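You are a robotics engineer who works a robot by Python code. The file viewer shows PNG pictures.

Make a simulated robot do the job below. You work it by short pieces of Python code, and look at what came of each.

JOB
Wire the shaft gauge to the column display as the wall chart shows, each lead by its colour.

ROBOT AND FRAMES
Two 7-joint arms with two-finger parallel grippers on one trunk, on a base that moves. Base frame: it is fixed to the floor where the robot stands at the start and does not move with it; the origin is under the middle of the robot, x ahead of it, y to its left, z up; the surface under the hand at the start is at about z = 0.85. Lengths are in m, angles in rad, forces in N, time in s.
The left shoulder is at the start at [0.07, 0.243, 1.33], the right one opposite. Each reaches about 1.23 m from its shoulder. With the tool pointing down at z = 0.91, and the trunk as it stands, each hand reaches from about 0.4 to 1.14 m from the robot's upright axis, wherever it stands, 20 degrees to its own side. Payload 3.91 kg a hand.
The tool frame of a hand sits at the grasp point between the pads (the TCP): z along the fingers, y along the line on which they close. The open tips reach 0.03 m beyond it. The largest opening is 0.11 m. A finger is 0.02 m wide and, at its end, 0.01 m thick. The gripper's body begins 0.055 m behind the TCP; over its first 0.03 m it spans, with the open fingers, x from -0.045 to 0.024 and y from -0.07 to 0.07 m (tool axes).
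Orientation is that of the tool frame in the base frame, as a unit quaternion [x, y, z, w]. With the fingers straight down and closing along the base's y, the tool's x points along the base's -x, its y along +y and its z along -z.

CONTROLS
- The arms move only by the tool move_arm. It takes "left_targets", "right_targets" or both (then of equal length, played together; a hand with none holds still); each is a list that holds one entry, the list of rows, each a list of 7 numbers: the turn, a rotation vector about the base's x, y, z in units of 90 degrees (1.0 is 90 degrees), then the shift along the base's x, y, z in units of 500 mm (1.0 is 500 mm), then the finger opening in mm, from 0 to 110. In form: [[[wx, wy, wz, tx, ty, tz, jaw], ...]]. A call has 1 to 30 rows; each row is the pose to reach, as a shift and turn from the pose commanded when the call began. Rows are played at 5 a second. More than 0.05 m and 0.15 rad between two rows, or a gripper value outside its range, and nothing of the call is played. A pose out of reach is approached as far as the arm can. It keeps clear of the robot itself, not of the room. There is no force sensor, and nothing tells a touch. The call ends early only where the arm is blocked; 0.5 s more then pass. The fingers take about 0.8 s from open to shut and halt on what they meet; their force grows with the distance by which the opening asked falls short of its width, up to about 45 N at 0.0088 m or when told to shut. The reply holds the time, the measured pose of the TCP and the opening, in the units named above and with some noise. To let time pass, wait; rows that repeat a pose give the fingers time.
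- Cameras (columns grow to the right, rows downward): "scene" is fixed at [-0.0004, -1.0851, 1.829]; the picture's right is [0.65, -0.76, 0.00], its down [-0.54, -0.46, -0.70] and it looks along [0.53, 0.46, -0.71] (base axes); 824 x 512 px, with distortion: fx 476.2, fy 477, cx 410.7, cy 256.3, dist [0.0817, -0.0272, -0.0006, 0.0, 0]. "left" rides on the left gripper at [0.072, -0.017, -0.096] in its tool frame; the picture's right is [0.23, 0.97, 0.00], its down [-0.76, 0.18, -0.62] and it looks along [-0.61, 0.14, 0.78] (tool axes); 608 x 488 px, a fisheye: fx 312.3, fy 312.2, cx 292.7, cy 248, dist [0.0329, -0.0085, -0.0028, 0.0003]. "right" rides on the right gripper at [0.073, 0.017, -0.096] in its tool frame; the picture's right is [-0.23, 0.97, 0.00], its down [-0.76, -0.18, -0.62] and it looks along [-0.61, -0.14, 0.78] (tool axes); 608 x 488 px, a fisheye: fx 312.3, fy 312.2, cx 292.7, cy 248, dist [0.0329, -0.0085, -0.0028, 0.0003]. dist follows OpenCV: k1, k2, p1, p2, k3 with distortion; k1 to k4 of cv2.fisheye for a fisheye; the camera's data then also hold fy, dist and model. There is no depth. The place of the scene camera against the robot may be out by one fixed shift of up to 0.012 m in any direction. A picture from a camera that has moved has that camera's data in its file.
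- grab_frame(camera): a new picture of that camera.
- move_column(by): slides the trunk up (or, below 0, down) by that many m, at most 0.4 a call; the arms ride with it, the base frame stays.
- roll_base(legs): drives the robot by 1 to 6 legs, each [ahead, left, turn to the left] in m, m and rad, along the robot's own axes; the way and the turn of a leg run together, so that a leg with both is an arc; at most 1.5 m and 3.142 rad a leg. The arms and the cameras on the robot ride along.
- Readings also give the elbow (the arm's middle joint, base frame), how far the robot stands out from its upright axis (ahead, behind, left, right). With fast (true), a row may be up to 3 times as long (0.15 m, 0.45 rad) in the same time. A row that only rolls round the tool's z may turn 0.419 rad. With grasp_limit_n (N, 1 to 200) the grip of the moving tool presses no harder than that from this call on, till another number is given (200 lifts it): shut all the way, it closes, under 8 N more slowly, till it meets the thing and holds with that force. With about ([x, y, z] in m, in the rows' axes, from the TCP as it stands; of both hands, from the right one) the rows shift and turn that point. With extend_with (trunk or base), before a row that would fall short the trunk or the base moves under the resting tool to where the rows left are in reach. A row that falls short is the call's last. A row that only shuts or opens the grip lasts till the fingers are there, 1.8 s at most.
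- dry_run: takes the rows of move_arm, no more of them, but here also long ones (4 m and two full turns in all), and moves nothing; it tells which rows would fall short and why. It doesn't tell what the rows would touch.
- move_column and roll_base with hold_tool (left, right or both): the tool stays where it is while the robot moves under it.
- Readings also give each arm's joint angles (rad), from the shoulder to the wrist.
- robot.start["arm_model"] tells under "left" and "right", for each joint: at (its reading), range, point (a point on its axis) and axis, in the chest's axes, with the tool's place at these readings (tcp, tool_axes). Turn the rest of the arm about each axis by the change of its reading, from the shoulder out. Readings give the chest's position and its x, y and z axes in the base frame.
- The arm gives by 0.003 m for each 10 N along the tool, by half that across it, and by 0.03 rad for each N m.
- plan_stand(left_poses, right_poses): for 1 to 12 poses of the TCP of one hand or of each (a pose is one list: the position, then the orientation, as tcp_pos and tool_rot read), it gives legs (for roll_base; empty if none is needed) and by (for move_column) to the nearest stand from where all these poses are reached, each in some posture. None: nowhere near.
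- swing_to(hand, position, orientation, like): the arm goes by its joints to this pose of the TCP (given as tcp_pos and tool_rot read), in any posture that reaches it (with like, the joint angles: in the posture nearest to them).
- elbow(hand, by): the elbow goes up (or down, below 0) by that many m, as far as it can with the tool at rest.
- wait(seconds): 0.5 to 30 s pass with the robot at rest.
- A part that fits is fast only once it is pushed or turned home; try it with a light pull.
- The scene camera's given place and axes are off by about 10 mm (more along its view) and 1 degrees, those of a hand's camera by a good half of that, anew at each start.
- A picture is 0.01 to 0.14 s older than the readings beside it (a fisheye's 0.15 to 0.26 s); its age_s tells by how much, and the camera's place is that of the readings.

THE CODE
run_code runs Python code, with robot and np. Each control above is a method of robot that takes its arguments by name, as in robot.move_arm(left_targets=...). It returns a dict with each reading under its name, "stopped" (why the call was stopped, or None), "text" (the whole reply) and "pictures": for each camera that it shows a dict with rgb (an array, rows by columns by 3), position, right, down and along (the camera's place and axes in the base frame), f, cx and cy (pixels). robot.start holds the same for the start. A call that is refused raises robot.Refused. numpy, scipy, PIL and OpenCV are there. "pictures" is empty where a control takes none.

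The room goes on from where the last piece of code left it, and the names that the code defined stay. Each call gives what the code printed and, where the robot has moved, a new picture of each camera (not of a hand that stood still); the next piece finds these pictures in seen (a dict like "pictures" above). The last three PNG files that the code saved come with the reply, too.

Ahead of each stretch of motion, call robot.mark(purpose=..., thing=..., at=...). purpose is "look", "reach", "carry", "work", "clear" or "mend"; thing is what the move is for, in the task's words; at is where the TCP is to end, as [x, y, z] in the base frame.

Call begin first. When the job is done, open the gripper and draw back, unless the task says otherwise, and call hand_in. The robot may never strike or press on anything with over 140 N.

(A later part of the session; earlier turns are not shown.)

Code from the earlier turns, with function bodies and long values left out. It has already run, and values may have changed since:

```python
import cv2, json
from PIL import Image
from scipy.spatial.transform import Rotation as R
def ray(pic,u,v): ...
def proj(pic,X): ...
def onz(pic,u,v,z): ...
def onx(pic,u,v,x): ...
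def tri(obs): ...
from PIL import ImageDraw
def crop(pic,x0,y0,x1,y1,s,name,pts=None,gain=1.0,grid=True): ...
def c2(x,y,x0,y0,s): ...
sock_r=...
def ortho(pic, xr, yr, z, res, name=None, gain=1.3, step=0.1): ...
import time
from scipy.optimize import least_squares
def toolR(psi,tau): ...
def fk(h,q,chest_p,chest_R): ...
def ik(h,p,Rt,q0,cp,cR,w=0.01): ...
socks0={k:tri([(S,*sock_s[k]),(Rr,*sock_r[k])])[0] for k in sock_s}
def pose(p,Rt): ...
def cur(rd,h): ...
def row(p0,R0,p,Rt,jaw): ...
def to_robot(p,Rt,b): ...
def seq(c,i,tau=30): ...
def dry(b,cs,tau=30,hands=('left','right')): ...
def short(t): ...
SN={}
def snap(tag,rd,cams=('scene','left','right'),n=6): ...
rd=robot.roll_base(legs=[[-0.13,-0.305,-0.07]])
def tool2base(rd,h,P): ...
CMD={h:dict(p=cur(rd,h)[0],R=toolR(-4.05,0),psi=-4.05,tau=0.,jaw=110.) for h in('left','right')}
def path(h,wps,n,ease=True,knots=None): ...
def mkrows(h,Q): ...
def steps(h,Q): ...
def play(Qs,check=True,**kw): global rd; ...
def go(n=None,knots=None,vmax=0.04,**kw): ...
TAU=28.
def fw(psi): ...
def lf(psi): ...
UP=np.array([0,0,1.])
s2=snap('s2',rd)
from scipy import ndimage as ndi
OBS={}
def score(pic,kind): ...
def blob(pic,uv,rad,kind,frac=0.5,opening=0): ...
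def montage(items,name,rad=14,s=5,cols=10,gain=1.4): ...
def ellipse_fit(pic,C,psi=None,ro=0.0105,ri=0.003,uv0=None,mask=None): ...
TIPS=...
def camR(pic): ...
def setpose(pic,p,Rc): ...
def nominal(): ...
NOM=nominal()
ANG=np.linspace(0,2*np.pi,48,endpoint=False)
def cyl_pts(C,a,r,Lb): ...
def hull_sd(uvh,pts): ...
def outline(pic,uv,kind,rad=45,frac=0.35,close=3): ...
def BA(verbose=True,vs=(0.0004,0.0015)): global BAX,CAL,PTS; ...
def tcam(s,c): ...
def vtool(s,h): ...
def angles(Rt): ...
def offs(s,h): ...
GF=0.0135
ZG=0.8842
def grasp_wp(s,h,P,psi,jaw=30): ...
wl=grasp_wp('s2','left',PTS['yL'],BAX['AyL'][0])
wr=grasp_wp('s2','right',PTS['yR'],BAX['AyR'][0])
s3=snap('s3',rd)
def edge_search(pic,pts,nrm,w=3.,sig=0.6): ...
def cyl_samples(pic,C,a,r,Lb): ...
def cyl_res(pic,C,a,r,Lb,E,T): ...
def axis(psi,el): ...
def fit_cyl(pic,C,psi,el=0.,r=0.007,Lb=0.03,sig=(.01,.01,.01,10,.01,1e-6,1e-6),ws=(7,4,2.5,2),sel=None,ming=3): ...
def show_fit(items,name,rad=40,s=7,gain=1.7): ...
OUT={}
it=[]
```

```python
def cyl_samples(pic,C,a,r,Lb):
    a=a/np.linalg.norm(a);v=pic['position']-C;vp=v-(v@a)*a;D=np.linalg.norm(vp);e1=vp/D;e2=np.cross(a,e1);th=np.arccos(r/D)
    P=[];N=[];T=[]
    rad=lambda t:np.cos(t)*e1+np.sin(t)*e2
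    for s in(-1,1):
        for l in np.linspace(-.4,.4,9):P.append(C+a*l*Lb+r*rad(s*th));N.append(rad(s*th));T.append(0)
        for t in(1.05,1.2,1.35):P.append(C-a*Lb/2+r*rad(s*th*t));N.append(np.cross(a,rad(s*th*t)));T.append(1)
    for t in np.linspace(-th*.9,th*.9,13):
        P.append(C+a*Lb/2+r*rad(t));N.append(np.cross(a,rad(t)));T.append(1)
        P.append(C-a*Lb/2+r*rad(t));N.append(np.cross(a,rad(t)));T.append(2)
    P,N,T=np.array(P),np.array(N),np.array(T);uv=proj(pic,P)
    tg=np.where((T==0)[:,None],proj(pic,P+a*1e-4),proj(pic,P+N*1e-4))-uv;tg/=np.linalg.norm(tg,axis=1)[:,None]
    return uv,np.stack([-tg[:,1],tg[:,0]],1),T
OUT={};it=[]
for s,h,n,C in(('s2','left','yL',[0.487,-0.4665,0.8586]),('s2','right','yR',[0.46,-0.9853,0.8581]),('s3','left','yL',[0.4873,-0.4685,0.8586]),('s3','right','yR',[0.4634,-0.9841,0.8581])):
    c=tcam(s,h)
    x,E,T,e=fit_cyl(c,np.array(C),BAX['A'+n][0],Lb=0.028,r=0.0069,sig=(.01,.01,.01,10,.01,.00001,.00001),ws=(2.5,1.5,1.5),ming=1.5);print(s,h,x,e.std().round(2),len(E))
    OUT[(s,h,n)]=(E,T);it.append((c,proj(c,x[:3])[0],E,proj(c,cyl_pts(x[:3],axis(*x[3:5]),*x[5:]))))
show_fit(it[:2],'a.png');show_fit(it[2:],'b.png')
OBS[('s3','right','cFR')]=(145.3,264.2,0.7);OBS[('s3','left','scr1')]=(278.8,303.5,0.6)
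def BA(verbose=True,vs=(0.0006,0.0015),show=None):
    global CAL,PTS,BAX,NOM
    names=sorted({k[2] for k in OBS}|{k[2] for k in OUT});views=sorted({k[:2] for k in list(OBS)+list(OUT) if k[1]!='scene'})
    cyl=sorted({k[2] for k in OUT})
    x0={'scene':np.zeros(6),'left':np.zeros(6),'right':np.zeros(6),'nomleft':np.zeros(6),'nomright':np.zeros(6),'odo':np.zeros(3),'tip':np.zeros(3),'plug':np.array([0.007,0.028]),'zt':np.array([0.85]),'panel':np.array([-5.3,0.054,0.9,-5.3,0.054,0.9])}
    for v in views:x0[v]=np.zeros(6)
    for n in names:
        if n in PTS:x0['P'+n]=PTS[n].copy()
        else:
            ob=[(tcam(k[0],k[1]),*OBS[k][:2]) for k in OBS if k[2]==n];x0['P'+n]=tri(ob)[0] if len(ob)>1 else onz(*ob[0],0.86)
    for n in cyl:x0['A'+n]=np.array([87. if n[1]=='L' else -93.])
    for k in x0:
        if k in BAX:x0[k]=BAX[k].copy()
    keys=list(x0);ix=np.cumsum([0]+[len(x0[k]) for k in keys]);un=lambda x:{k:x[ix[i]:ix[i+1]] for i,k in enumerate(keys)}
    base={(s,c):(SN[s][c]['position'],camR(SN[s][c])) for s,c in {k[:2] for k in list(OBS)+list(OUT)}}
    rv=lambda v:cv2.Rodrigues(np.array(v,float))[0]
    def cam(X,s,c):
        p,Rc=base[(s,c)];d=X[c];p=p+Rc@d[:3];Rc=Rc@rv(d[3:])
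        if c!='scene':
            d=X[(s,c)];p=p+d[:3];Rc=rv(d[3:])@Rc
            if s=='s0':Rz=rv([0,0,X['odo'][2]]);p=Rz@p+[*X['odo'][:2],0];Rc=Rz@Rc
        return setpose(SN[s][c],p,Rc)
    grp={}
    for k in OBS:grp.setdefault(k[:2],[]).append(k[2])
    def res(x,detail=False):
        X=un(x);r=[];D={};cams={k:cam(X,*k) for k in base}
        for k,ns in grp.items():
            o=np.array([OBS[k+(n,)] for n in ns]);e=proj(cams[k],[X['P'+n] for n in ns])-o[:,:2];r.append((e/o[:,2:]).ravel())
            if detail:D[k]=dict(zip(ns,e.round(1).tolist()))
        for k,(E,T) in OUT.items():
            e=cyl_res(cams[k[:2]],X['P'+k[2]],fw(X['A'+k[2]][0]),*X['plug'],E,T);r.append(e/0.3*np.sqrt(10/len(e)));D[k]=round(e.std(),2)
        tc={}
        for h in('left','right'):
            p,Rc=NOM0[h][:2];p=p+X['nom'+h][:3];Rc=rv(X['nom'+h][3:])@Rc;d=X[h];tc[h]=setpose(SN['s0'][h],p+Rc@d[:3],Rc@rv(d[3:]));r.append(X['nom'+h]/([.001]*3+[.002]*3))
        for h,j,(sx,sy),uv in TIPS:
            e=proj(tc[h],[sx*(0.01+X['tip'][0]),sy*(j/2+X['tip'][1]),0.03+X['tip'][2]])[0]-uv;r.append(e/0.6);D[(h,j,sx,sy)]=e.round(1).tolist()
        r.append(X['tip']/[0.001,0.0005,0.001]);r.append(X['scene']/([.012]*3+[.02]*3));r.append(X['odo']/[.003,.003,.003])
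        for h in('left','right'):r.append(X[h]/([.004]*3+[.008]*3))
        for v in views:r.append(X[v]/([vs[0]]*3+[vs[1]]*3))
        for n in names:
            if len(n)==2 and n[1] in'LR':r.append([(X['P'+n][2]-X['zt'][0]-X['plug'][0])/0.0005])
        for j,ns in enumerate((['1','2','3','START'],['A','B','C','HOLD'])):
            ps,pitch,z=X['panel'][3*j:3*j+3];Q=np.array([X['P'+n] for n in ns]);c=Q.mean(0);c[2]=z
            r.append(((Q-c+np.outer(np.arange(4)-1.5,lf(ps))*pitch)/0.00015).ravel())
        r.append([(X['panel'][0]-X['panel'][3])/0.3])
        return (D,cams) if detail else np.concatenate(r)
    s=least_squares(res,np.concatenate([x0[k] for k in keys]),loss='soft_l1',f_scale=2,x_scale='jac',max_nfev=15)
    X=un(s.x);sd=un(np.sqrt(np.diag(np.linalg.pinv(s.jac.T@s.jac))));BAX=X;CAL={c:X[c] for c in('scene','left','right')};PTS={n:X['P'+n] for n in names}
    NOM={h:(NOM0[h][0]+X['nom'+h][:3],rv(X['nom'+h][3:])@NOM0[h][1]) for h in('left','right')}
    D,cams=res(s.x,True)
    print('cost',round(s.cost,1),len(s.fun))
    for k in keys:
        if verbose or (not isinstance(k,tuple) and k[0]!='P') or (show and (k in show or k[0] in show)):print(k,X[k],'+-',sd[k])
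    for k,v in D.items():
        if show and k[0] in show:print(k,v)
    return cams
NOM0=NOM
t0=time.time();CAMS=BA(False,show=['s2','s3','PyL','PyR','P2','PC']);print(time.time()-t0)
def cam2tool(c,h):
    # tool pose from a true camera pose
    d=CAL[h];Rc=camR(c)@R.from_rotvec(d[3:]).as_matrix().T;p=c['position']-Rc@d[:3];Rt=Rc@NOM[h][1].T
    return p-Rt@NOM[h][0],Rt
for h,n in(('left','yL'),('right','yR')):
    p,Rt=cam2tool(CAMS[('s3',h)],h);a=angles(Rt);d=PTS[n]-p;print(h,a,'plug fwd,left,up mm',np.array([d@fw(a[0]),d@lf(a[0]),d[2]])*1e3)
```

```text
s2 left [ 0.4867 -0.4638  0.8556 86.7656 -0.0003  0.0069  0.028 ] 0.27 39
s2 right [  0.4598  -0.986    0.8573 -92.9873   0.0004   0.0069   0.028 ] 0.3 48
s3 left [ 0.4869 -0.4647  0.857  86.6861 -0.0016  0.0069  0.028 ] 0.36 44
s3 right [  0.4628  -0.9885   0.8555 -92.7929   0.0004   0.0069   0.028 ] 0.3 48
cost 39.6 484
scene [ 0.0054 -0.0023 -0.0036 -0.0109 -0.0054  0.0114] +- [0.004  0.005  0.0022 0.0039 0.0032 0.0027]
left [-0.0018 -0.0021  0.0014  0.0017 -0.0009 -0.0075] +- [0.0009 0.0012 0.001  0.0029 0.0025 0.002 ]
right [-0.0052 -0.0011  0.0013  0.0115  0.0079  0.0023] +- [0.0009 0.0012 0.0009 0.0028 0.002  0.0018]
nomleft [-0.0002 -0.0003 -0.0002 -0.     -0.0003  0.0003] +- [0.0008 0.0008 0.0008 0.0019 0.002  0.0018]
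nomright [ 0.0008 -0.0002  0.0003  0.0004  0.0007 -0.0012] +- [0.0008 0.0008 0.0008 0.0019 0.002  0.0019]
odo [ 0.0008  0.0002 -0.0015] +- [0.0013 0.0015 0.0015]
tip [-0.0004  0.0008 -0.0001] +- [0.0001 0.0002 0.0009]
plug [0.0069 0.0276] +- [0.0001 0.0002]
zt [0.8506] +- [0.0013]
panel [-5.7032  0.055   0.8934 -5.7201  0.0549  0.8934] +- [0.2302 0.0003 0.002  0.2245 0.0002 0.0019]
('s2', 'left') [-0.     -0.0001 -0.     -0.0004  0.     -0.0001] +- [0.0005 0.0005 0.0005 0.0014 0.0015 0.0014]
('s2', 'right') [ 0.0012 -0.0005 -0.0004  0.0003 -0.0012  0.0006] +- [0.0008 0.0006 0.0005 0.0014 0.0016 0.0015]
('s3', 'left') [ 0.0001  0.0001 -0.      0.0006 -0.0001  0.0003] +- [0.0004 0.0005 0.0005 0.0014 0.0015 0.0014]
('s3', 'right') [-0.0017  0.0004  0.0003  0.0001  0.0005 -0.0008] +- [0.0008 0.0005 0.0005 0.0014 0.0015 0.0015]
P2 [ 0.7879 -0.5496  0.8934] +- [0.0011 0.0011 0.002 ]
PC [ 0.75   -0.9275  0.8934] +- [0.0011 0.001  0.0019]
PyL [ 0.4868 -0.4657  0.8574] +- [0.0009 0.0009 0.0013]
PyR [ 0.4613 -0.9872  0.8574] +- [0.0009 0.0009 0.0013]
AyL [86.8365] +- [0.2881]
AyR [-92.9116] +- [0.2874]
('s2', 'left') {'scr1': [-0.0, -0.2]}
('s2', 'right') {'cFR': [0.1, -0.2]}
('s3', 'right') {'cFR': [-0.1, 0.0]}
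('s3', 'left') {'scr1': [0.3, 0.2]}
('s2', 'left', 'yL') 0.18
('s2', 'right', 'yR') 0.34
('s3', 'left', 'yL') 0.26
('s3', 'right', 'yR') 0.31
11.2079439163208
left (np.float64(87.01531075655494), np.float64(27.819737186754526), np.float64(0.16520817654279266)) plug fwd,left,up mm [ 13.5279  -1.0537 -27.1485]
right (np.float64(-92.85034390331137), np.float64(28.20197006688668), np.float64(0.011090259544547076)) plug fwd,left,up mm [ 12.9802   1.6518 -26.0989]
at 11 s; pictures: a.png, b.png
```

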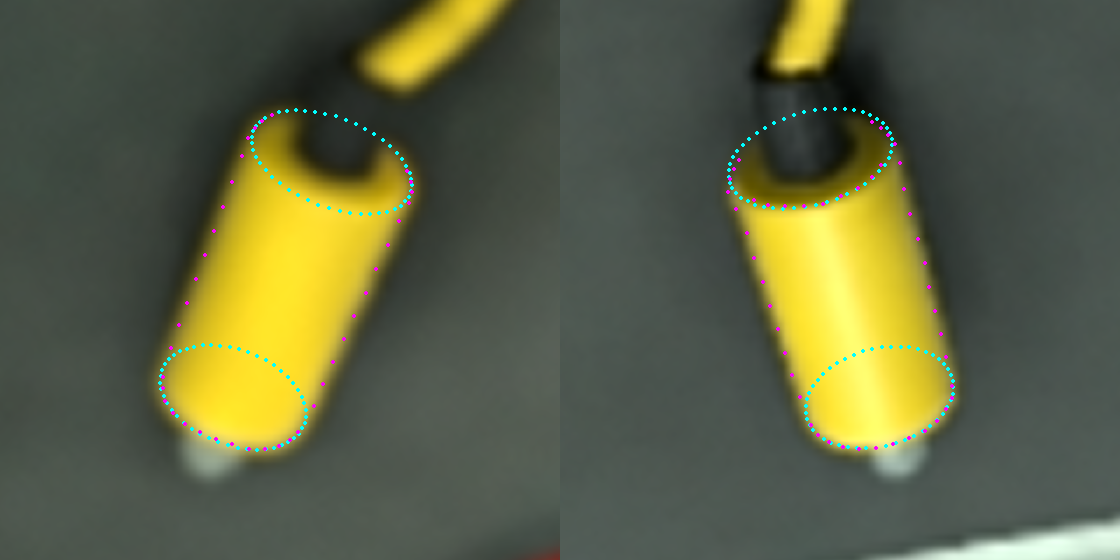

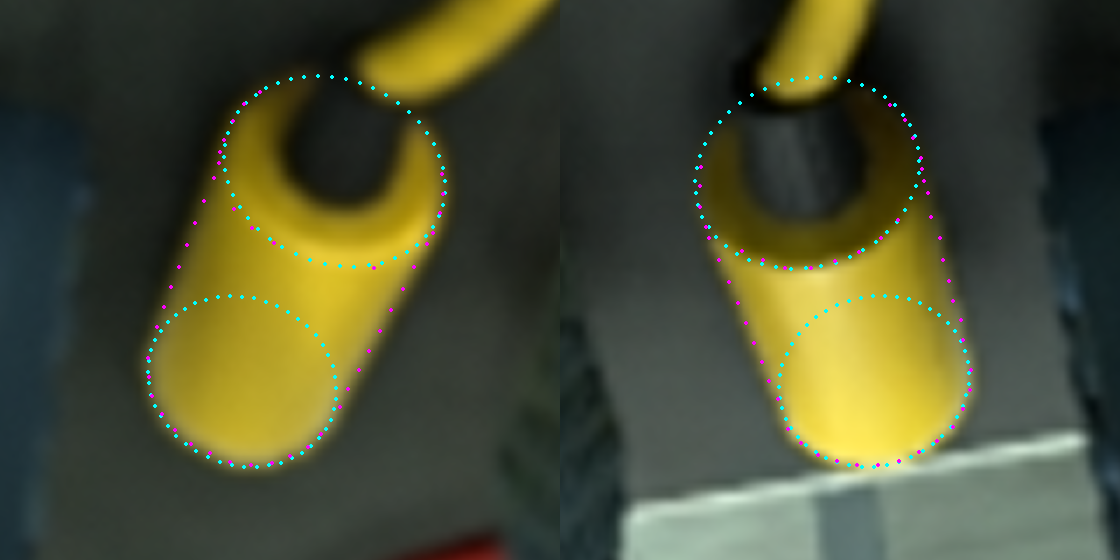

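```python
def rel(h,f=0,l=0,u=0,jaw=None,dpsi=0,dtau=0,psi=None):
    c=CMD[h];ps=c['psi'] if psi is None else psi
    return np.r_[c['p']+f*fw(ps)+l*lf(ps)+u*UP,c['psi']+dpsi,c['tau']+dtau,c['jaw'] if jaw is None else jaw]
robot.mark(purpose='reach',thing='both plugs of the yellow lead',at=list(map(float,CMD['right']['p'])))
play({'left':np.array([rel('left',0,-0.001,-0.0016,j) for j in(22,0)]),'right':np.array([rel('right',-0.0005,0.0016,-0.0006,j) for j in(22,0)])})
s4=snap('s4',rd)
show_fit([(s4[h],(300,208),[],[]) for h in('left','right')],'a.png',rad=50,s=6)
```

```text
t 11.5 stopped None
left [ 0.4865 -0.4778  0.8827] err mm [-1.8  3.1  1. ] rot err deg [0.1  0.19 0.35] jaw 0.0119 q [1.443, 0.08, -1.957, 1.62, -1.712, 1.669, 0.044] elbow [0.4801, -0.1017, 1.251]
right [ 0.4625 -0.9724  0.8823] err mm [-1.6  2.6  0.3] rot err deg [0.1  0.07 0.  ] jaw 0.012 q [0.429, 1.187, -0.709, 1.838, 0.726, -1.665, 2.065] elbow [-0.0033, -1.0564, 1.1407]
at 12 s; pictures: scene, right, left, a.png
```

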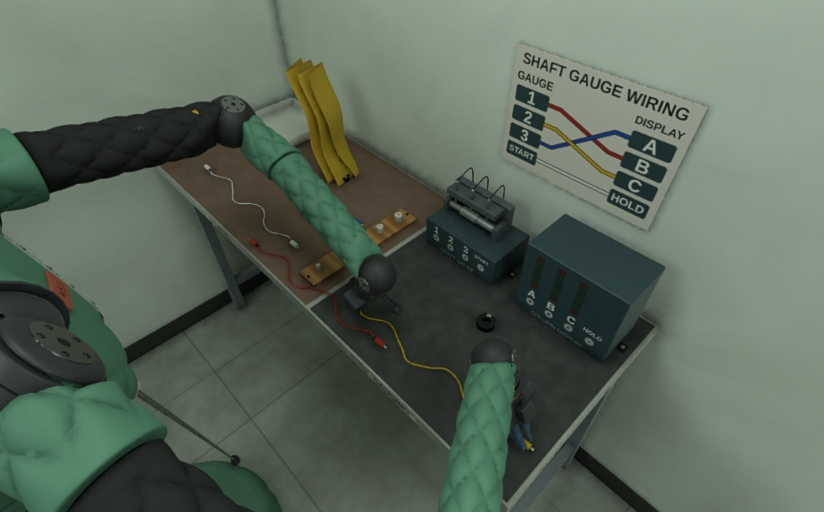

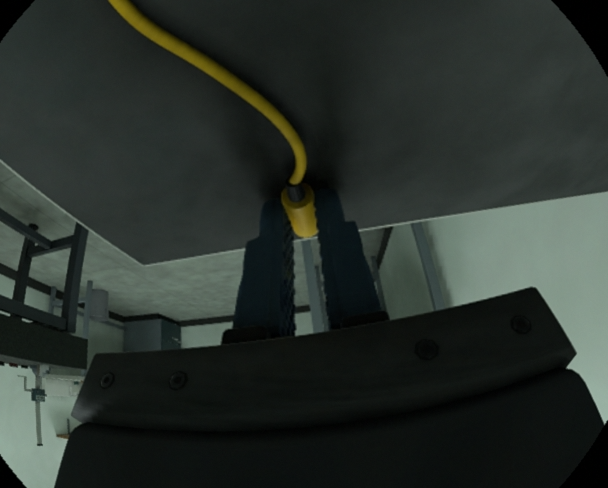

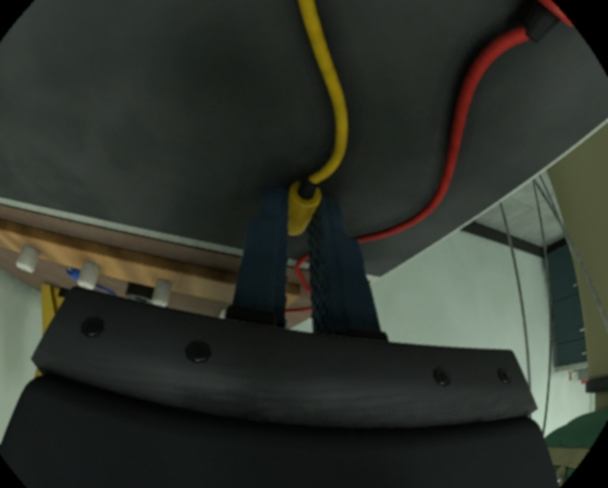

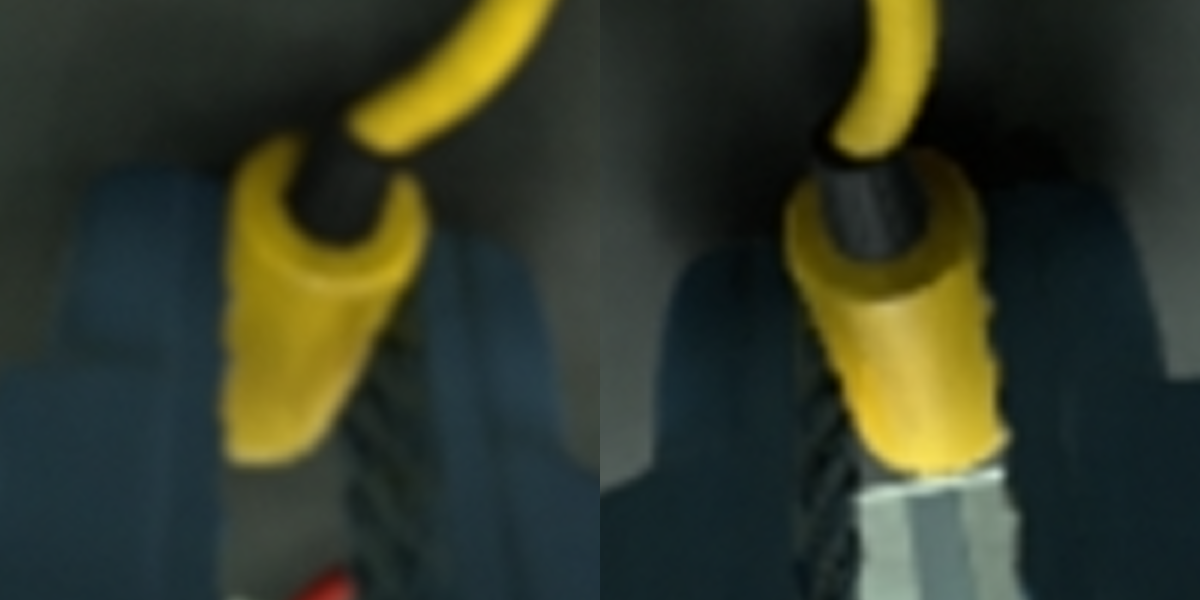

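```python
PSI=-5.71
OFF={'left':np.array([-0.0016,0.0018,0.0012]),'right':np.array([-0.0017,0.0022,0.0006])}
def sock_wp(h,name,stand,du=0):
    return (PTS[name]-(stand+0.0135)*fw(PSI)+(0.0255+du)*UP-OFF[h],PSI,TAU,0)
W={}
for h,n in(('left','2'),('right','C')):
    c=CMD[h];e=sock_wp(h,n,0.05)
    W[h]=[(c['p']+0.035*UP+0.03*(e[0]-c['p']),c['psi']+0.03*(PSI-c['psi']),TAU,0),((c['p']+e[0])/2*[1,1,0]+0.945*UP,c['psi']+0.62*(PSI-c['psi']),TAU,0),e]
robot.mark(purpose='carry',thing='yellow lead to gauge socket 2 and display socket C',at=list(map(float,W['right'][-1][0])))
go(n=20,knots=[0.12,0.6,1],**W)
s5=snap('s5',rd)
for h in('left','right'):print(h,offs('s5',h))
for h,nm in(('left','a.png'),('right','b.png')):
    crop(s5[h],130,130,470,330,4,nm,gain=1.8,pts=proj(tcam('s5',h),[PTS[n] for n in socks0]))
```

```text
rows 20
Traceback (most recent call last):
  File "code20", line 11, in <module>
    go(n=20,knots=[0.12,0.6,1],**W)
    ~~^^^^^^^^^^^^^^^^^^^^^^^^^^^^^
  File "code11", line 40, in go
    return play({h:path(h,w,n,knots=knots) for h,w in hs.items()},**kw)
  File "code11", line 26, in play
    rd=robot.move_arm(**args,**kw)
Refused: row 8 steps farther than a row can; nothing moved
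at 12 s; pictures: scene
```

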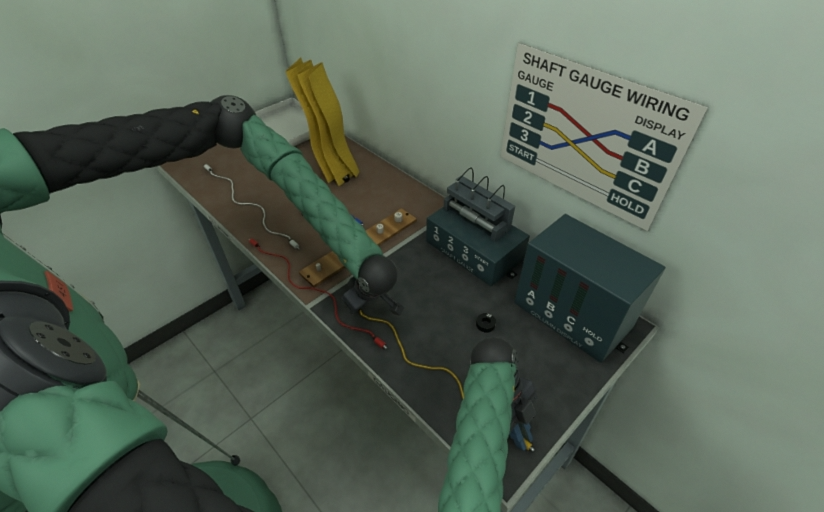

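```python
go(knots=[0.1,0.6,1],**W)
s5=snap('s5',rd)
for h in('left','right'):print(h,offs('s5',h))
for h,nm in(('left','a.png'),('right','b.png')):
    crop(s5[h],130,130,470,330,4,nm,gain=1.8,pts=proj(tcam('s5',h),[PTS[n] for n in socks0]))
```

```text
rows 24
t 16.6 stopped None
left [ 0.725  -0.5423  0.9177] err mm [-1.3  2.8  0. ] rot err deg [ 0.33 -0.06  0.12] jaw 0.0119 q [1.573, 0.073, -2.051, 1.37, -2.033, 1.005, -1.613] elbow [0.4889, -0.1006, 1.3164]
right [ 0.6865 -0.9213  0.921 ] err mm [-2.1  2.   2.7] rot err deg [0.23 0.19 0.1 ] jaw 0.012 q [0.724, 1.028, -0.813, 1.546, 0.967, -1.094, 0.442] elbow [0.1007, -1.0172, 1.1229]
left (array([-0.0012,  0.0024, -0.0008]), np.float64(-0.021839914921142345), np.float64(0.08020768219393659), np.float64(0.16151260111710347))
right (array([-0.0016,  0.001 ,  0.0019]), np.float64(0.06263039102274792), np.float64(-0.1079038777553798), np.float64(0.20487077627698863))
at 17 s; pictures: scene, right, left, a.png, b.png
```

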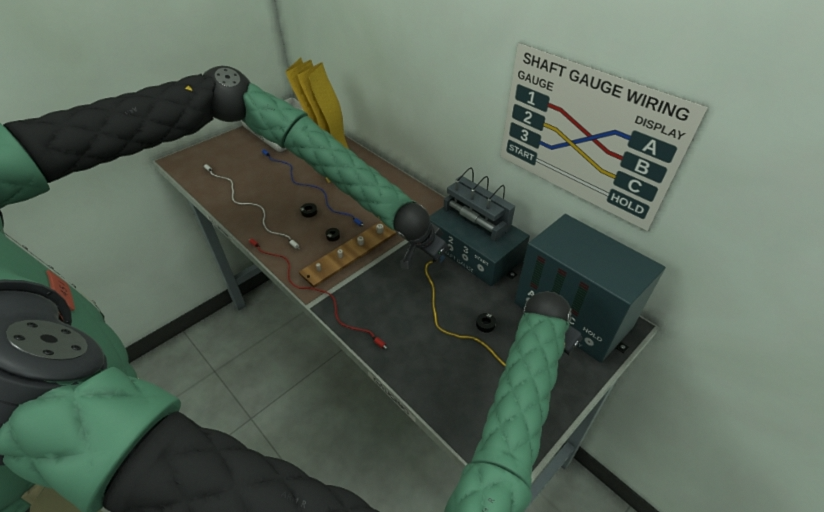

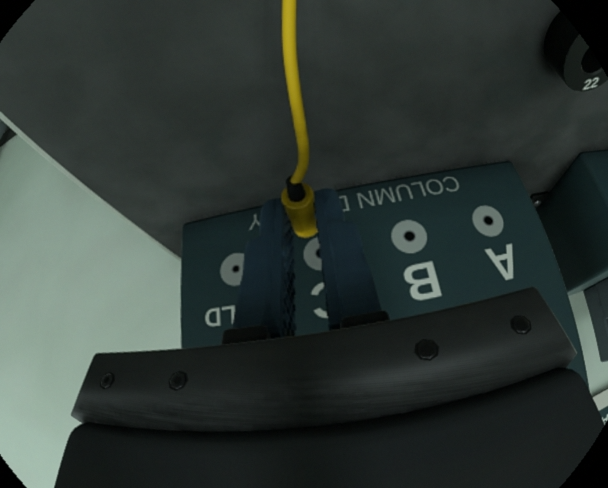

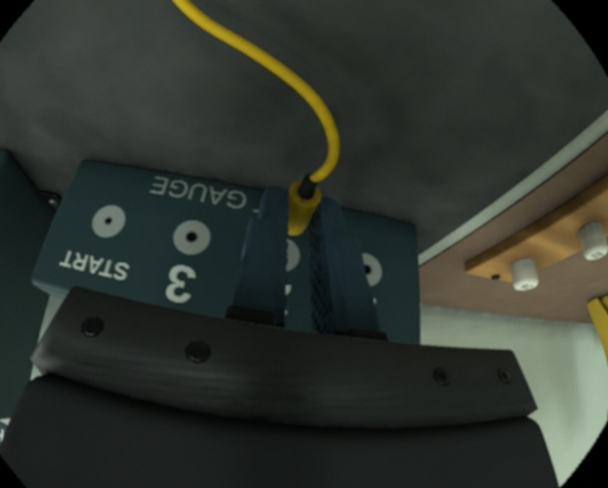

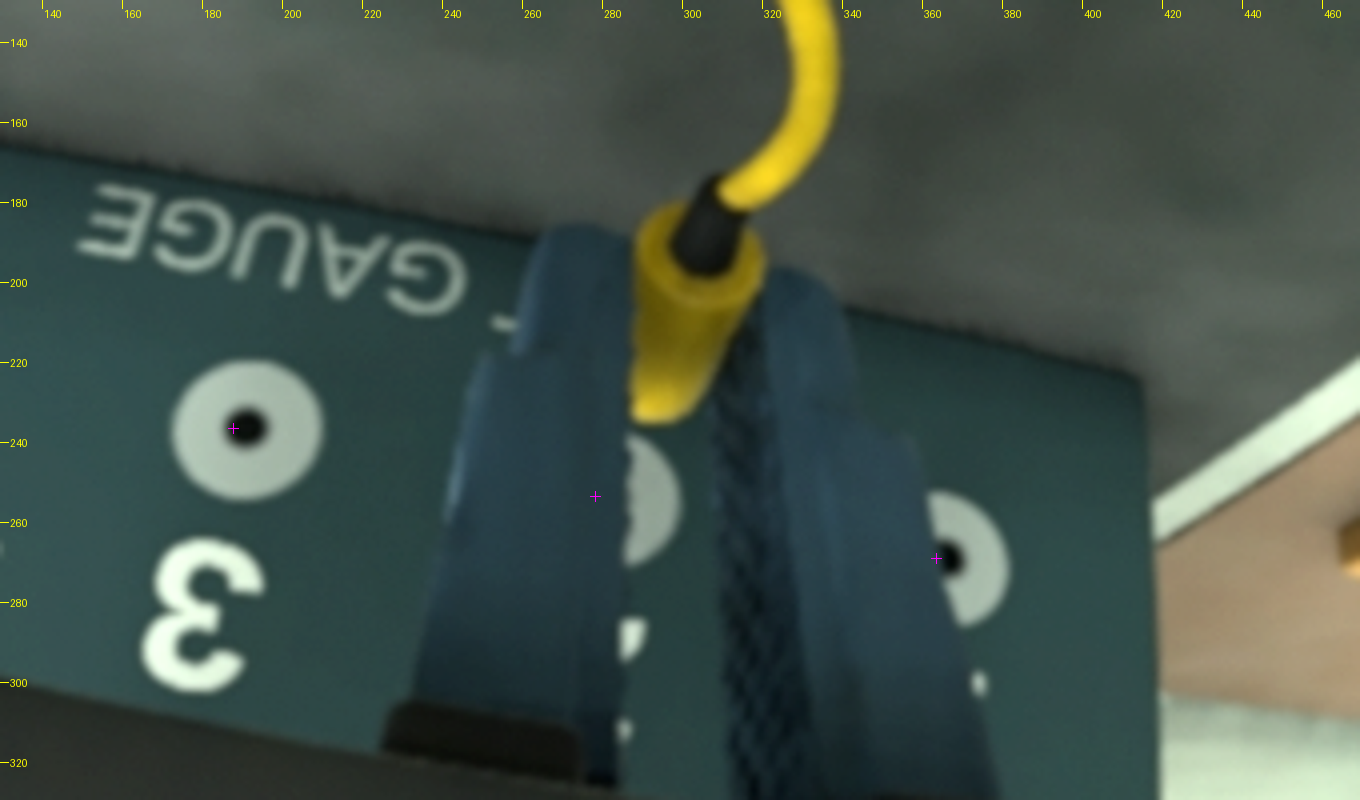

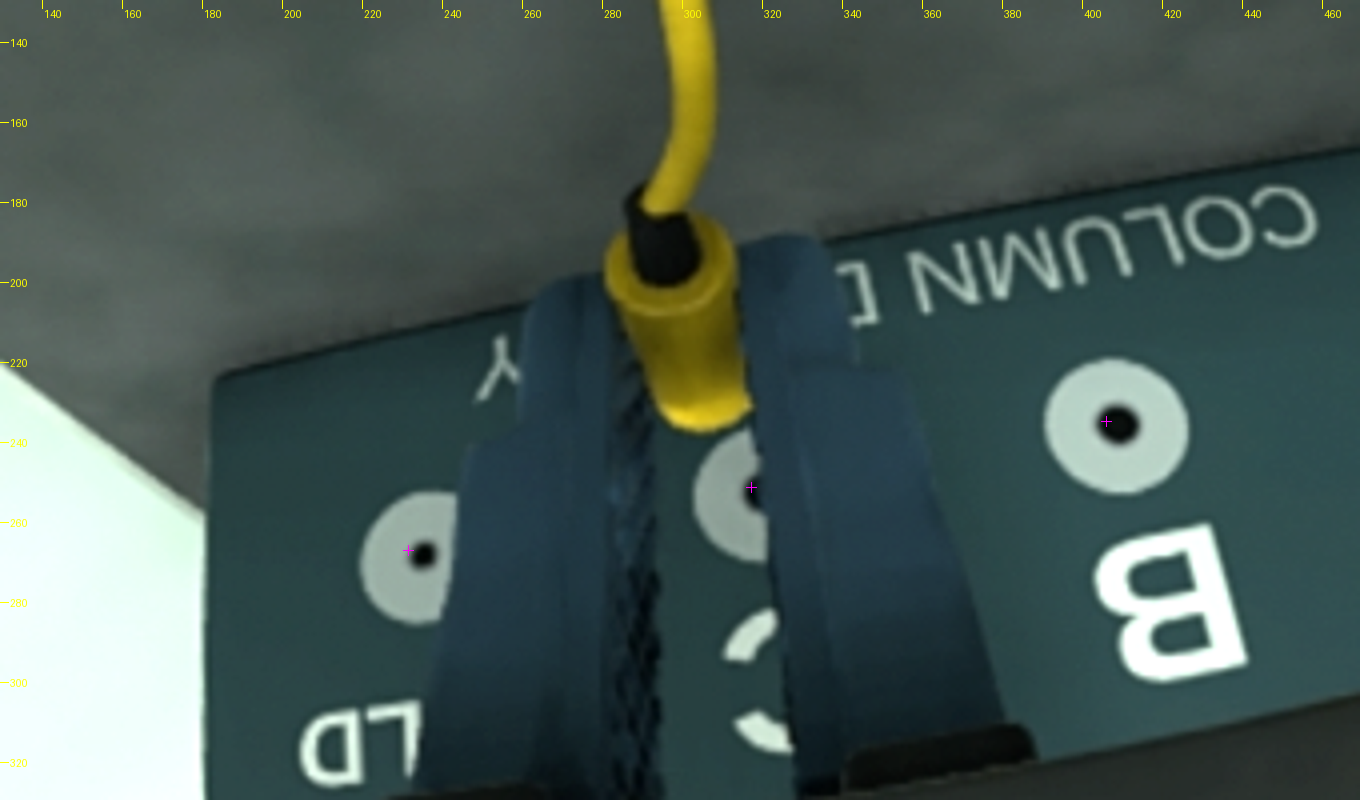

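```python
GN=['1','2','3','START'];DN=['A','B','C','HOLD']
def ring_fit(pic,C,ro=0.011,fixr=False,ws=(6,3,1.5),bright=True,rin=None):
    e1=lf(PSI);t=np.linspace(0,2*np.pi,60,endpoint=False);U=np.outer(np.cos(t),e1)+np.outer(np.sin(t),UP)
    x=np.array([0,0,ro*1e3]);lum=pic['f32'].mean(2).astype(np.float32)
    smp=lambda p:cv2.remap(lum,p[None,:,0].astype(np.float32),p[None,:,1].astype(np.float32),cv2.INTER_LINEAR)[0]
    cen=lambda x:C+1e-3*(x[0]*e1+x[1]*UP)
    for w in ws:
        uv=proj(pic,cen(x)+1e-3*x[2]*U);tg=np.roll(uv,-1,0)-np.roll(uv,1,0);n=np.stack([tg[:,1],-tg[:,0]],1);n/=np.linalg.norm(n,axis=1)[:,None]
        if ((uv-uv.mean(0))*n).sum()<0:n=-n
        E,g,ok=edge_search(pic,uv,n,w);a,b=smp(E-2.2*n),smp(E+2.2*n)
        if not bright:a,b=b,a
        ok&=(a>1.7*b)&(a>b+25)
        ne=(ndi.minimum_filter1d(ok.astype(int),3,mode='wrap')>0)
        if ne.sum()<8:return None
        ok=ne;E=E[ok]
        s=least_squares(lambda x:np.r_[hull_sd(proj(pic,cen(x)+1e-3*x[2]*U),E)/.2,(x[2]-ro*1e3)/(0.01 if fixr or ok.sum()<52 else 1.)],x,loss='cauchy',diff_step=None);x=s.x
    e=hull_sd(proj(pic,cen(x)+1e-3*x[2]*U),E);k=np.abs(e)<.6
    return dict(uv=proj(pic,cen(x))[0],x=x,n=int(k.sum()),E=E[k],rms=e[k].std(),C=cen(x))
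def rings(s,h,ro=0.011,store=True,quiet=False):
    c=tcam(s,h);out={}
    ns=GN if h=='left' else DN
    fs={n:ring_fit(c,PTS[n],ro) for n in ns}
    full=[f for f in fs.values() if f and f['n']>=50]
    if full:
        d=np.mean([f['x'][:2] for f in full],0);rr=np.mean([f['x'][2] for f in full])*1e-3
        for n in ns:
            if not(fs[n] and fs[n]['n']>=50):fs[n]=ring_fit(c,PTS[n]+1e-3*(d[0]*lf(PSI)+d[1]*UP),rr,True,ws=(2.5,1.5))
    for n,f in fs.items():
        if f and f['n']>=12:
            sg=0.15 if f['n']>=50 else(0.25 if f['n']>=27 else 0.5);out[n]=(*f['uv'],sg)
            if store:OBS[(s,h,n)]=out[n]
            if not quiet:print(h,n,f['uv'].round(2),((f['C']-PTS[n])*1e3).round(2),f['x'][2].round(2),f['n'],f['rms'].round(2))
    return out,fs
RG={h:rings('s5',h) for h in('left','right')}
for h,n in(('left','3'),('left','START'),('right','B'),('right','A'),('right','HOLD')):
    f=ring_fit(tcam('s5',h),RG[h][1][n]['C'],0.003 if len(n)==1 else 0.002,ws=(2.5,1.5),bright=False);print('hole',n,f['x'] if f else None)
CAMS=BA(False,show=['s5','P2','PC'])
show_fit([(s5[h],(300,208),[],[]) for h in('left','right')],'a.png',rad=40,s=8,gain=2.2)
```

```text
left 1 [365.74 269.1 ] [ 0.15  1.47 -0.35] 11.22 29 0.07
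left 2 [281.15 253.54] [ 0.17  1.7  -0.41] 11.22 22 0.06
left 3 [191.29 236.6 ] [ 0.2   1.98 -0.49] 11.21 60 0.07
left START [107.99 220.49] [ 0.17  1.7  -0.6 ] 11.24 60 0.07
right A [487.71 220.18] [0.14 1.44 0.67] 11.06 60 0.1
right B [408.79 235.76] [0.15 1.51 0.88] 11.06 60 0.1
right C [321.16 252.56] [0.21 2.13 1.13] 11.06 26 0.08
right HOLD [235.72 268.5 ] [0.27 2.75 1.37] 10.98 37 0.11
hole 3 [-0.1503 -0.0609  2.9788]
hole START [-0.0453 -0.065   1.8754]
hole B [0.198  0.0045 3.1597]
hole A [ 0.1753 -0.0636  3.1188]
hole HOLD [-0.2162 -0.1262  2.0686]
cost 45.0 512
scene [ 0.0054 -0.0017 -0.0037 -0.0098 -0.006   0.0099] +- [0.0037 0.0049 0.002  0.0037 0.0028 0.0023]
left [-0.0023 -0.0017  0.0011  0.0016  0.0014 -0.0081] +- [0.0007 0.0011 0.0008 0.0024 0.0021 0.0016]
right [-0.0054 -0.0016  0.0009  0.0102  0.0085  0.0028] +- [0.0007 0.0011 0.0008 0.0021 0.0019 0.0015]
nomleft [-0.     -0.0001  0.0001 -0.0002 -0.0001  0.0005] +- [0.0007 0.0007 0.0008 0.0019 0.002  0.0018]
nomright [ 0.0004 -0.0002  0.0002  0.0005  0.0005 -0.0013] +- [0.0007 0.0006 0.0008 0.0019 0.002  0.0019]
odo [ 0.0004  0.0005 -0.0005] +- [0.0013 0.0014 0.0015]
tip [-0.0004  0.0008 -0.0003] +- [0.0001 0.0002 0.0009]
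plug [0.0069 0.0276] +- [0.0001 0.0002]
zt [0.8507] +- [0.0013]
panel [-5.6964  0.055   0.8935 -5.5227  0.0549  0.8934] +- [0.2007 0.0002 0.0012 0.1975 0.0002 0.0012]
('s5', 'left') [-0.0001 -0.0002  0.0002 -0.0004 -0.0001  0.0002] +- [0.0005 0.0005 0.0005 0.0013 0.0015 0.0014]
('s5', 'right') [-0.0002 -0.0005 -0.0003  0.0007  0.0003 -0.0014] +- [0.0005 0.0005 0.0005 0.0013 0.0015 0.0016]
P2 [ 0.7884 -0.5482  0.8935] +- [0.0008 0.0007 0.0012]
PC [ 0.751  -0.9263  0.8934] +- [0.0008 0.0007 0.0012]
AyL [86.9595] +- [0.2816]
AyR [-92.9] +- [0.2832]
('s5', 'left') {'1': [0.1, -0.0], '2': [0.0, -0.0], '3': [-0.1, -0.0], 'START': [0.0, 0.0]}
('s5', 'right') {'A': [-0.0, 0.0], 'B': [0.1, -0.0], 'C': [-0.1, -0.1], 'HOLD': [-0.1, -0.1]}
at 17 s; pictures: a.png
```

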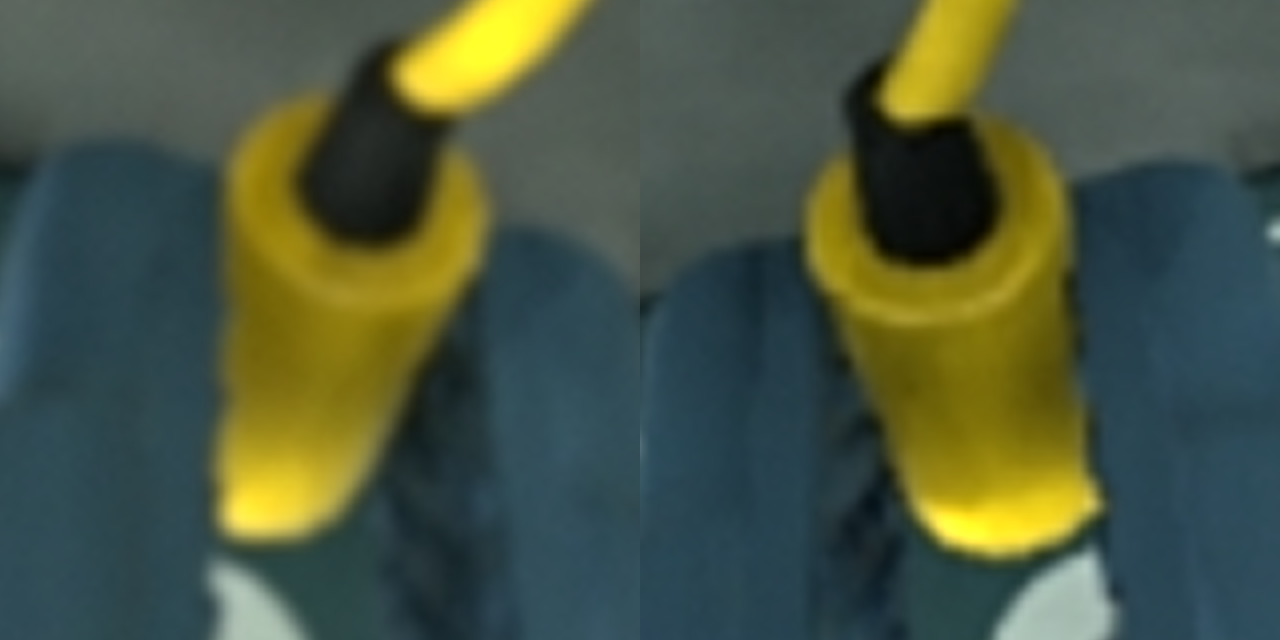

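```python
def handcam(pic,h):
    Rt=toolR(0,TAU);p,Rc=NOM[h];d=CAL[h]
    return setpose(pic,Rt@(p+Rc@d[:3]),Rt@Rc@R.from_rotvec(d[3:]).as_matrix())
RB=0.004
def plug_edges(pic,x,w,occ=None,rb=None,ming=2.5):
    rb=RB if rb is None else rb
    C,a,r,Lb=x[:3],axis(*x[3:5]),x[5],x[6]
    v=pic['position']-C;vp=v-(v@a)*a;D=np.linalg.norm(vp);e1=vp/D;e2=np.cross(a,e1);th=np.arccos(r/D)
    P=[];N=[];T=[];rad=lambda t:np.cos(t)*e1+np.sin(t)*e2
    side=lambda t:rad(t)@np.cross(UP,a)
    for s in(-1,1):
        hid=occ is not None and side(s*th)*occ>0
        if not hid:
            for l in np.linspace(-.4,.4,9):P.append(C+a*l*Lb+r*rad(s*th));N.append(a);T.append(0)
        for t in((1.2,1.3,1.4,1.5) if hid else(1.0,1.1,1.2,1.3,1.4)):P.append(C-a*Lb/2+r*rad(s*th*t));N.append(np.cross(a,rad(s*th*t)));T.append(1)
    for t in np.linspace(-th*.9,th*.9,17):
        if occ is None or side(t)*occ<0.3:P.append(C+a*Lb/2+r*rad(t));N.append(np.cross(a,rad(t)));T.append(1)
    for t in np.linspace(-1.3,1.3,11):P.append(C-a*Lb/2+rb*rad(t));N.append(np.cross(a,rad(t)));T.append(3)
    P,N,T=np.array(P),np.array(N),np.array(T);uv=proj(pic,P);tg=proj(pic,P+N*1e-4)-uv;tg/=np.linalg.norm(tg,axis=1)[:,None]
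    E,g,ok=edge_search(pic,uv,np.stack([-tg[:,1],tg[:,0]],1),w);ok&=g>ming
    return E[ok],T[ok]
BEV=0.0007
def cyl_res(pic,C,a,r,Lb,E,T,rb=None):
    rb=RB if rb is None else rb
    uv=proj(pic,np.vstack([cyl_pts(C,a,r,Lb-2*BEV),cyl_pts(C,a,r-BEV*.3,Lb-BEV*.6),cyl_pts(C,a,r-BEV,Lb)]));e=hull_sd(uv,E)
    if (T==3).any():e[T==3]=hull_sd(proj(pic,cyl_pts(C,a,rb,Lb)[:48]),E[T==3])
    return e
def fit_plug(pic,x0,sig,occ=None,ws=(3,2,1.5),rb=None,rbs=1e-6,start=None):
    x0=np.r_[x0,RB if rb is None else rb];x=x0.copy();sig=np.r_[sig,rbs]
    if start is not None:x[:len(start)]=start
    for w in ws:
        E,T=plug_edges(pic,x,w,occ,x[7])
        s=least_squares(lambda x:np.r_[cyl_res(pic,x[:3],axis(*x[3:5]),x[5],x[6],E,T,x[7])/.45,(x-x0)/sig],x,loss='soft_l1',x_scale=[1e-3]*3+[1,1,1e-3,1e-3,1e-3]);x=s.x
    e=cyl_res(pic,x[:3],axis(*x[3:5]),x[5],x[6],E,T,x[7]);k=np.abs(e)<1
    return x,E[k],T[k],e
it=[]
for s,h,n in(('s2','left','yL'),('s2','right','yR'),('s3','left','yL'),('s3','right','yR')):
    c=CAMS[(s,h)]
    x,E,T,e=fit_plug(c,np.r_[PTS[n],BAX['A'+n][0],0,0.007,0.029],(.01,.01,.0001,10,.01,.001,.003),rbs=.001);print(s,h,x[:5],x[5:]*1e3,e.std().round(2),len(E))
    it.append((c,proj(c,x[:3])[0],E,proj(c,cyl_pts(x[:3],axis(*x[3:5]),*x[5:7]))))
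show_fit(it,'a.png',rad=36,s=5);it=[]
for s in('s4','s5'):
  for h in('left','right'):
    c=handcam(SN[s][h],h)
    x,E,T,e=fit_plug(c,np.r_[0.0135,0,-0.0255,0,0,0.007,0.029],(.01,.005,.0001,3,.01,.001,.003),occ=-1 if h=='left' else 1,rbs=.001);print(s,h,x[:3]*1e3,x[3:5],x[5:]*1e3,e.std().round(2),len(E))
    it.append((c,proj(c,x[:3])[0],E,proj(c,cyl_pts(x[:3],axis(*x[3:5]),*x[5:7]))))
show_fit(it[2:],'b.png',rad=40,s=8,gain=2.2)
```

```text
s2 left [ 0.4869 -0.4653  0.8576 87.1685 -0.    ] [ 6.9207 28.2594  3.4737] 0.13 56
s2 right [  0.4617  -0.987    0.8574 -92.8945   0.    ] [ 6.934  28.2267  3.5901] 0.12 56
s3 left [ 0.4869 -0.4655  0.8576 86.9046  0.0001] [ 6.9681 28.4487  3.4114] 0.17 56
s3 right [  0.4617  -0.9872   0.8574 -92.7912   0.    ] [ 6.8504 28.2061  3.7182] 0.18 56
s4 left [ 12.0951  -0.1113 -25.5007] [0.6868 0.    ] [ 6.8561 28.2985  3.494 ] 0.15 38
s4 right [ 11.8235   0.0834 -25.501 ] [-0.2979 -0.    ] [ 6.9286 28.2428  3.7249] 0.16 38
s5 left [ 12.1186  -0.1497 -25.5007] [1.0407 0.    ] [ 6.7619 28.4933  3.4796] 0.16 38
s5 right [ 11.8866  -0.0093 -25.5008] [-0.778 -0.   ] [ 6.7117 28.7803  3.706 ] 0.17 39
at 17 s; pictures: a.png, b.png
```

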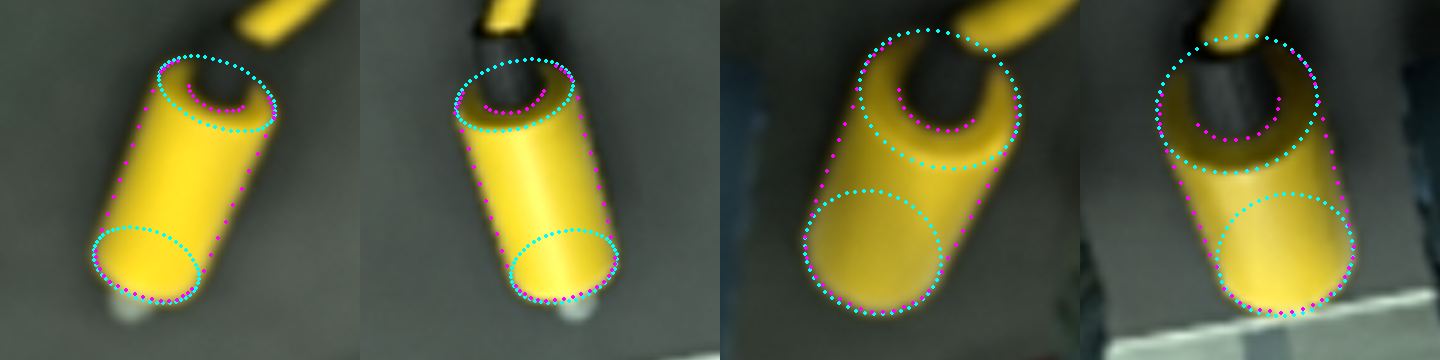

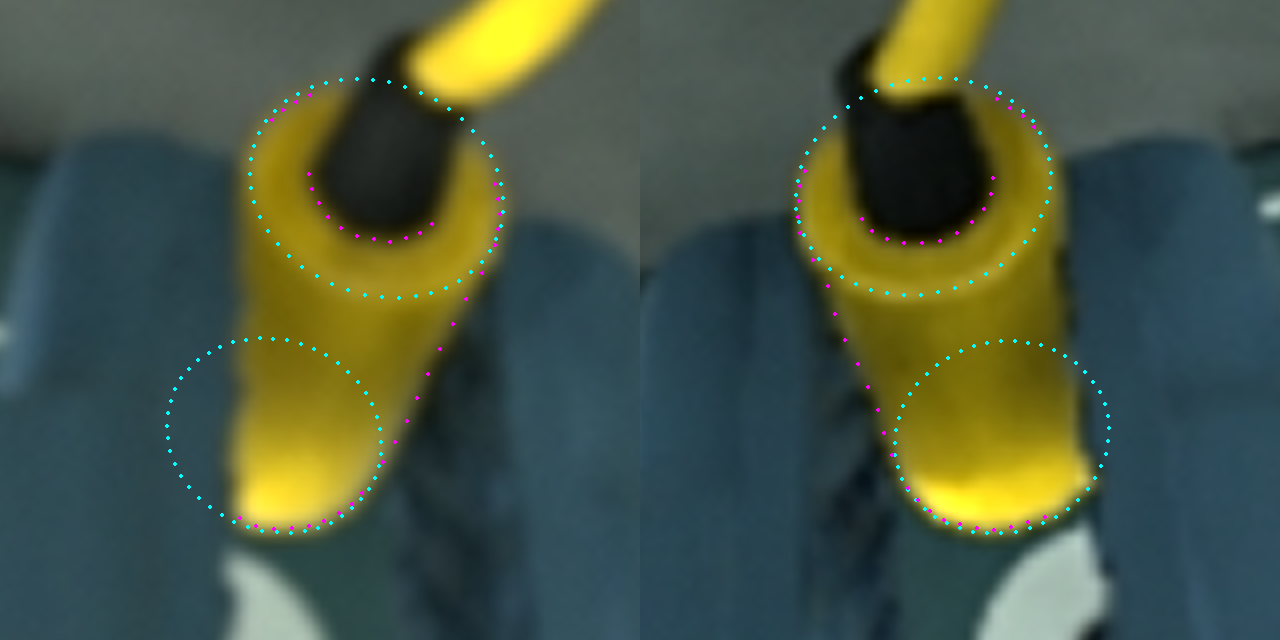

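```python
RB=0.0036
for s,h,n in(('s2','left','yL'),('s2','right','yR'),('s3','left','yL'),('s3','right','yR')):
    x,E,T,e=fit_plug(CAMS[(s,h)],np.r_[PTS[n],BAX['A'+n][0],0,0.00692,0.0283],(.01,.01,.001,10,.01,.001,.003),rbs=.001);OUT[(s,h,n)]=(E,T)
CAMS=BA(False,show=['P2','PC'])
PSI=float(np.mean(BAX['panel'][[0,3]]));PR,PL=BAX['plug']
for h,n in(('left','yL'),('right','yR')):
    p,Rt=cam2tool(CAMS[('s3',h)],h);a=angles(Rt);d=PTS[n]-p;print(h,'s3 plug fwd,left,up mm',np.array([d@fw(a[0]),d@lf(a[0]),d[2]])*1e3)
def inhand(s,h,z0=-0.0255,zs=0.001,els=0.7,quiet=False,r=None,Lb=None,f0=0.0125):
    c=handcam(SN[s][h],h)
    x,E,T,e=fit_plug(c,np.r_[f0,0,z0,0,0,r or PR,Lb or PL],(.005,.0005,zs,0.7,els,.00008,.00008),occ=-1 if h=='left' else 1,rbs=.0002)
    if not quiet:print(s,h,'in hand',(x[:3]*1e3).round(2),x[3:5].round(2),(x[5:]*1e3).round(2),e.std().round(2),len(E))
    return x,(c,proj(c,x[:3])[0],E,proj(c,cyl_pts(x[:3],axis(*x[3:5]),*x[5:7])))
def locate(s,h,obs):
    c0=tcam(s,h);Rc=camR(c0);o=np.array(list(obs.values()));X=[PTS[n] for n in obs]
    mk=lambda d:setpose(c0,c0['position']+d[:3],R.from_rotvec(d[3:]).as_matrix()@Rc)
    r=least_squares(lambda d:np.r_[((proj(mk(d),X)-o[:,:2])/o[:,2:]).ravel(),d/([.001]*3+[.002]*3)],np.zeros(6),x_scale=1e-3,loss='soft_l1',f_scale=2)
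    return mk(r.x),r.x,np.abs(proj(mk(r.x),X)-o[:,:2]).max()
def align(s,h,name,x,store=True):
    obs,fs=rings(s,h,store=store,quiet=True);c,d,mx=locate(s,h,obs)
    p,Rt=cam2tool(c,h);M=Rt@toolR(0,TAU).T;a=M@axis(*x[3:5]);face=p+M@x[:3]+a*0.014;tip=face+a*0.008
    F=np.stack([fw(PSI),lf(PSI),UP]);e=F@(tip-PTS[name]);ef=F@(face-PTS[name]);aa=F@a
    print(h,name,'rings',{k:v[2] for k,v in obs.items()},'res',mx.round(2),'corr',(d[:3]*1e3).round(1),'| face-socket f,l,u mm',(ef*1e3).round(2),'tip l,u',(e[1:]*1e3).round(2),'yaw,pitch',np.degrees(aa[1:]).round(2))
    return ef,e,np.degrees(aa[1:])
IH={}
for h,n in(('left','2'),('right','C')):
    inhand('s4',h);IH[h]=inhand('s5',h)[0];align('s5',h,n,IH[h])
# pin length from the far views
for s,h,n,uv in(('s2','right','yR',(285.2,124.5)),('s2','left','yL',(308.8,118.6))):
    c=CAMS[(s,h)];print([ (l,proj(c,PTS[n]+fw(BAX['A'+n][0])*(0.014+l))[0].round(1)) for l in(0.004,0.006,0.008,0.01)],uv)
```

```text
cost 35.0 557
scene [ 0.0051 -0.0014 -0.0039 -0.0096 -0.0058  0.0092] +- [0.0037 0.0049 0.002  0.0037 0.0028 0.0023]
left [-0.0023 -0.0012  0.0014  0.0038  0.0017 -0.0084] +- [0.0007 0.0011 0.0008 0.0024 0.0021 0.0016]
right [-0.0054 -0.0019  0.0007  0.0087  0.0087  0.0025] +- [0.0007 0.0011 0.0008 0.0021 0.0019 0.0015]
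nomleft [ 0.0002 -0.0002  0.     -0.0003 -0.      0.0007] +- [0.0007 0.0007 0.0008 0.0019 0.002  0.0018]
nomright [ 0.0002 -0.0002  0.0003  0.0004  0.0005 -0.0011] +- [0.0007 0.0006 0.0008 0.0019 0.002  0.0019]
odo [ 0.0004  0.0006 -0.0007] +- [0.0013 0.0014 0.0015]
tip [-0.0004  0.0008 -0.0003] +- [0.0001 0.0002 0.0009]
plug [0.0069 0.0283] +- [0.0001 0.0002]
zt [0.8508] +- [0.0013]
panel [-5.6482  0.0549  0.8935 -5.4817  0.055   0.8935] +- [0.2009 0.0002 0.0012 0.1976 0.0002 0.0012]
P2 [ 0.7883 -0.5482  0.8935] +- [0.0008 0.0007 0.0012]
PC [ 0.7511 -0.9263  0.8935] +- [0.0008 0.0007 0.0012]
AyL [86.9307] +- [0.2905]
AyR [-92.8522] +- [0.2817]
left s3 plug fwd,left,up mm [ 12.9754  -1.1107 -26.8998]
right s3 plug fwd,left,up mm [ 13.4269   1.6372 -25.915 ]
s4 left in hand [ 12.66  -0.03 -25.82] [0.54 0.08] [ 6.9  28.31  3.53] 0.15 38
s5 left in hand [ 13.2   -0.01 -26.15] [0.73 0.32] [ 6.87 28.31  3.51] 0.16 38
left 2 rings {'1': 0.25, '2': 0.5, '3': 0.15, 'START': 0.15} res 0.07 corr [-0.2 -0.4  0.2] | face-socket f,l,u mm [-36.08  -0.95  -2.03] tip l,u [-0.87 -1.98] yaw,pitch [0.6  0.42]
s4 right in hand [ 11.62   0.11 -25.34] [-0.3  -0.11] [ 6.91 28.31  3.68] 0.16 38
s5 right in hand [ 12.6    0.01 -25.9 ] [-0.44  0.41] [ 6.85 28.32  3.63] 0.19 38
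right C rings {'A': 0.15, 'B': 0.15, 'C': 0.5, 'HOLD': 0.25} res 0.08 corr [-0.2 -0.6 -0.2] | face-socket f,l,u mm [-38.33  -3.02   0.26] tip l,u [-3.1  0.3] yaw,pitch [-0.61  0.28]
[(0.004, array([284. , 121.4])), (0.006, array([284.6, 123.5])), (0.008, array([285.2, 125.6])), (0.01, array([285.8, 127.7]))] (285.2, 124.5)
[(0.004, array([310.5, 115.1])), (0.006, array([309.6, 117.3])), (0.008, array([308.7, 119.4])), (0.01, array([307.8, 121.5]))] (308.8, 118.6)
at 17 s; pictures: none, as the robot has not moved
```

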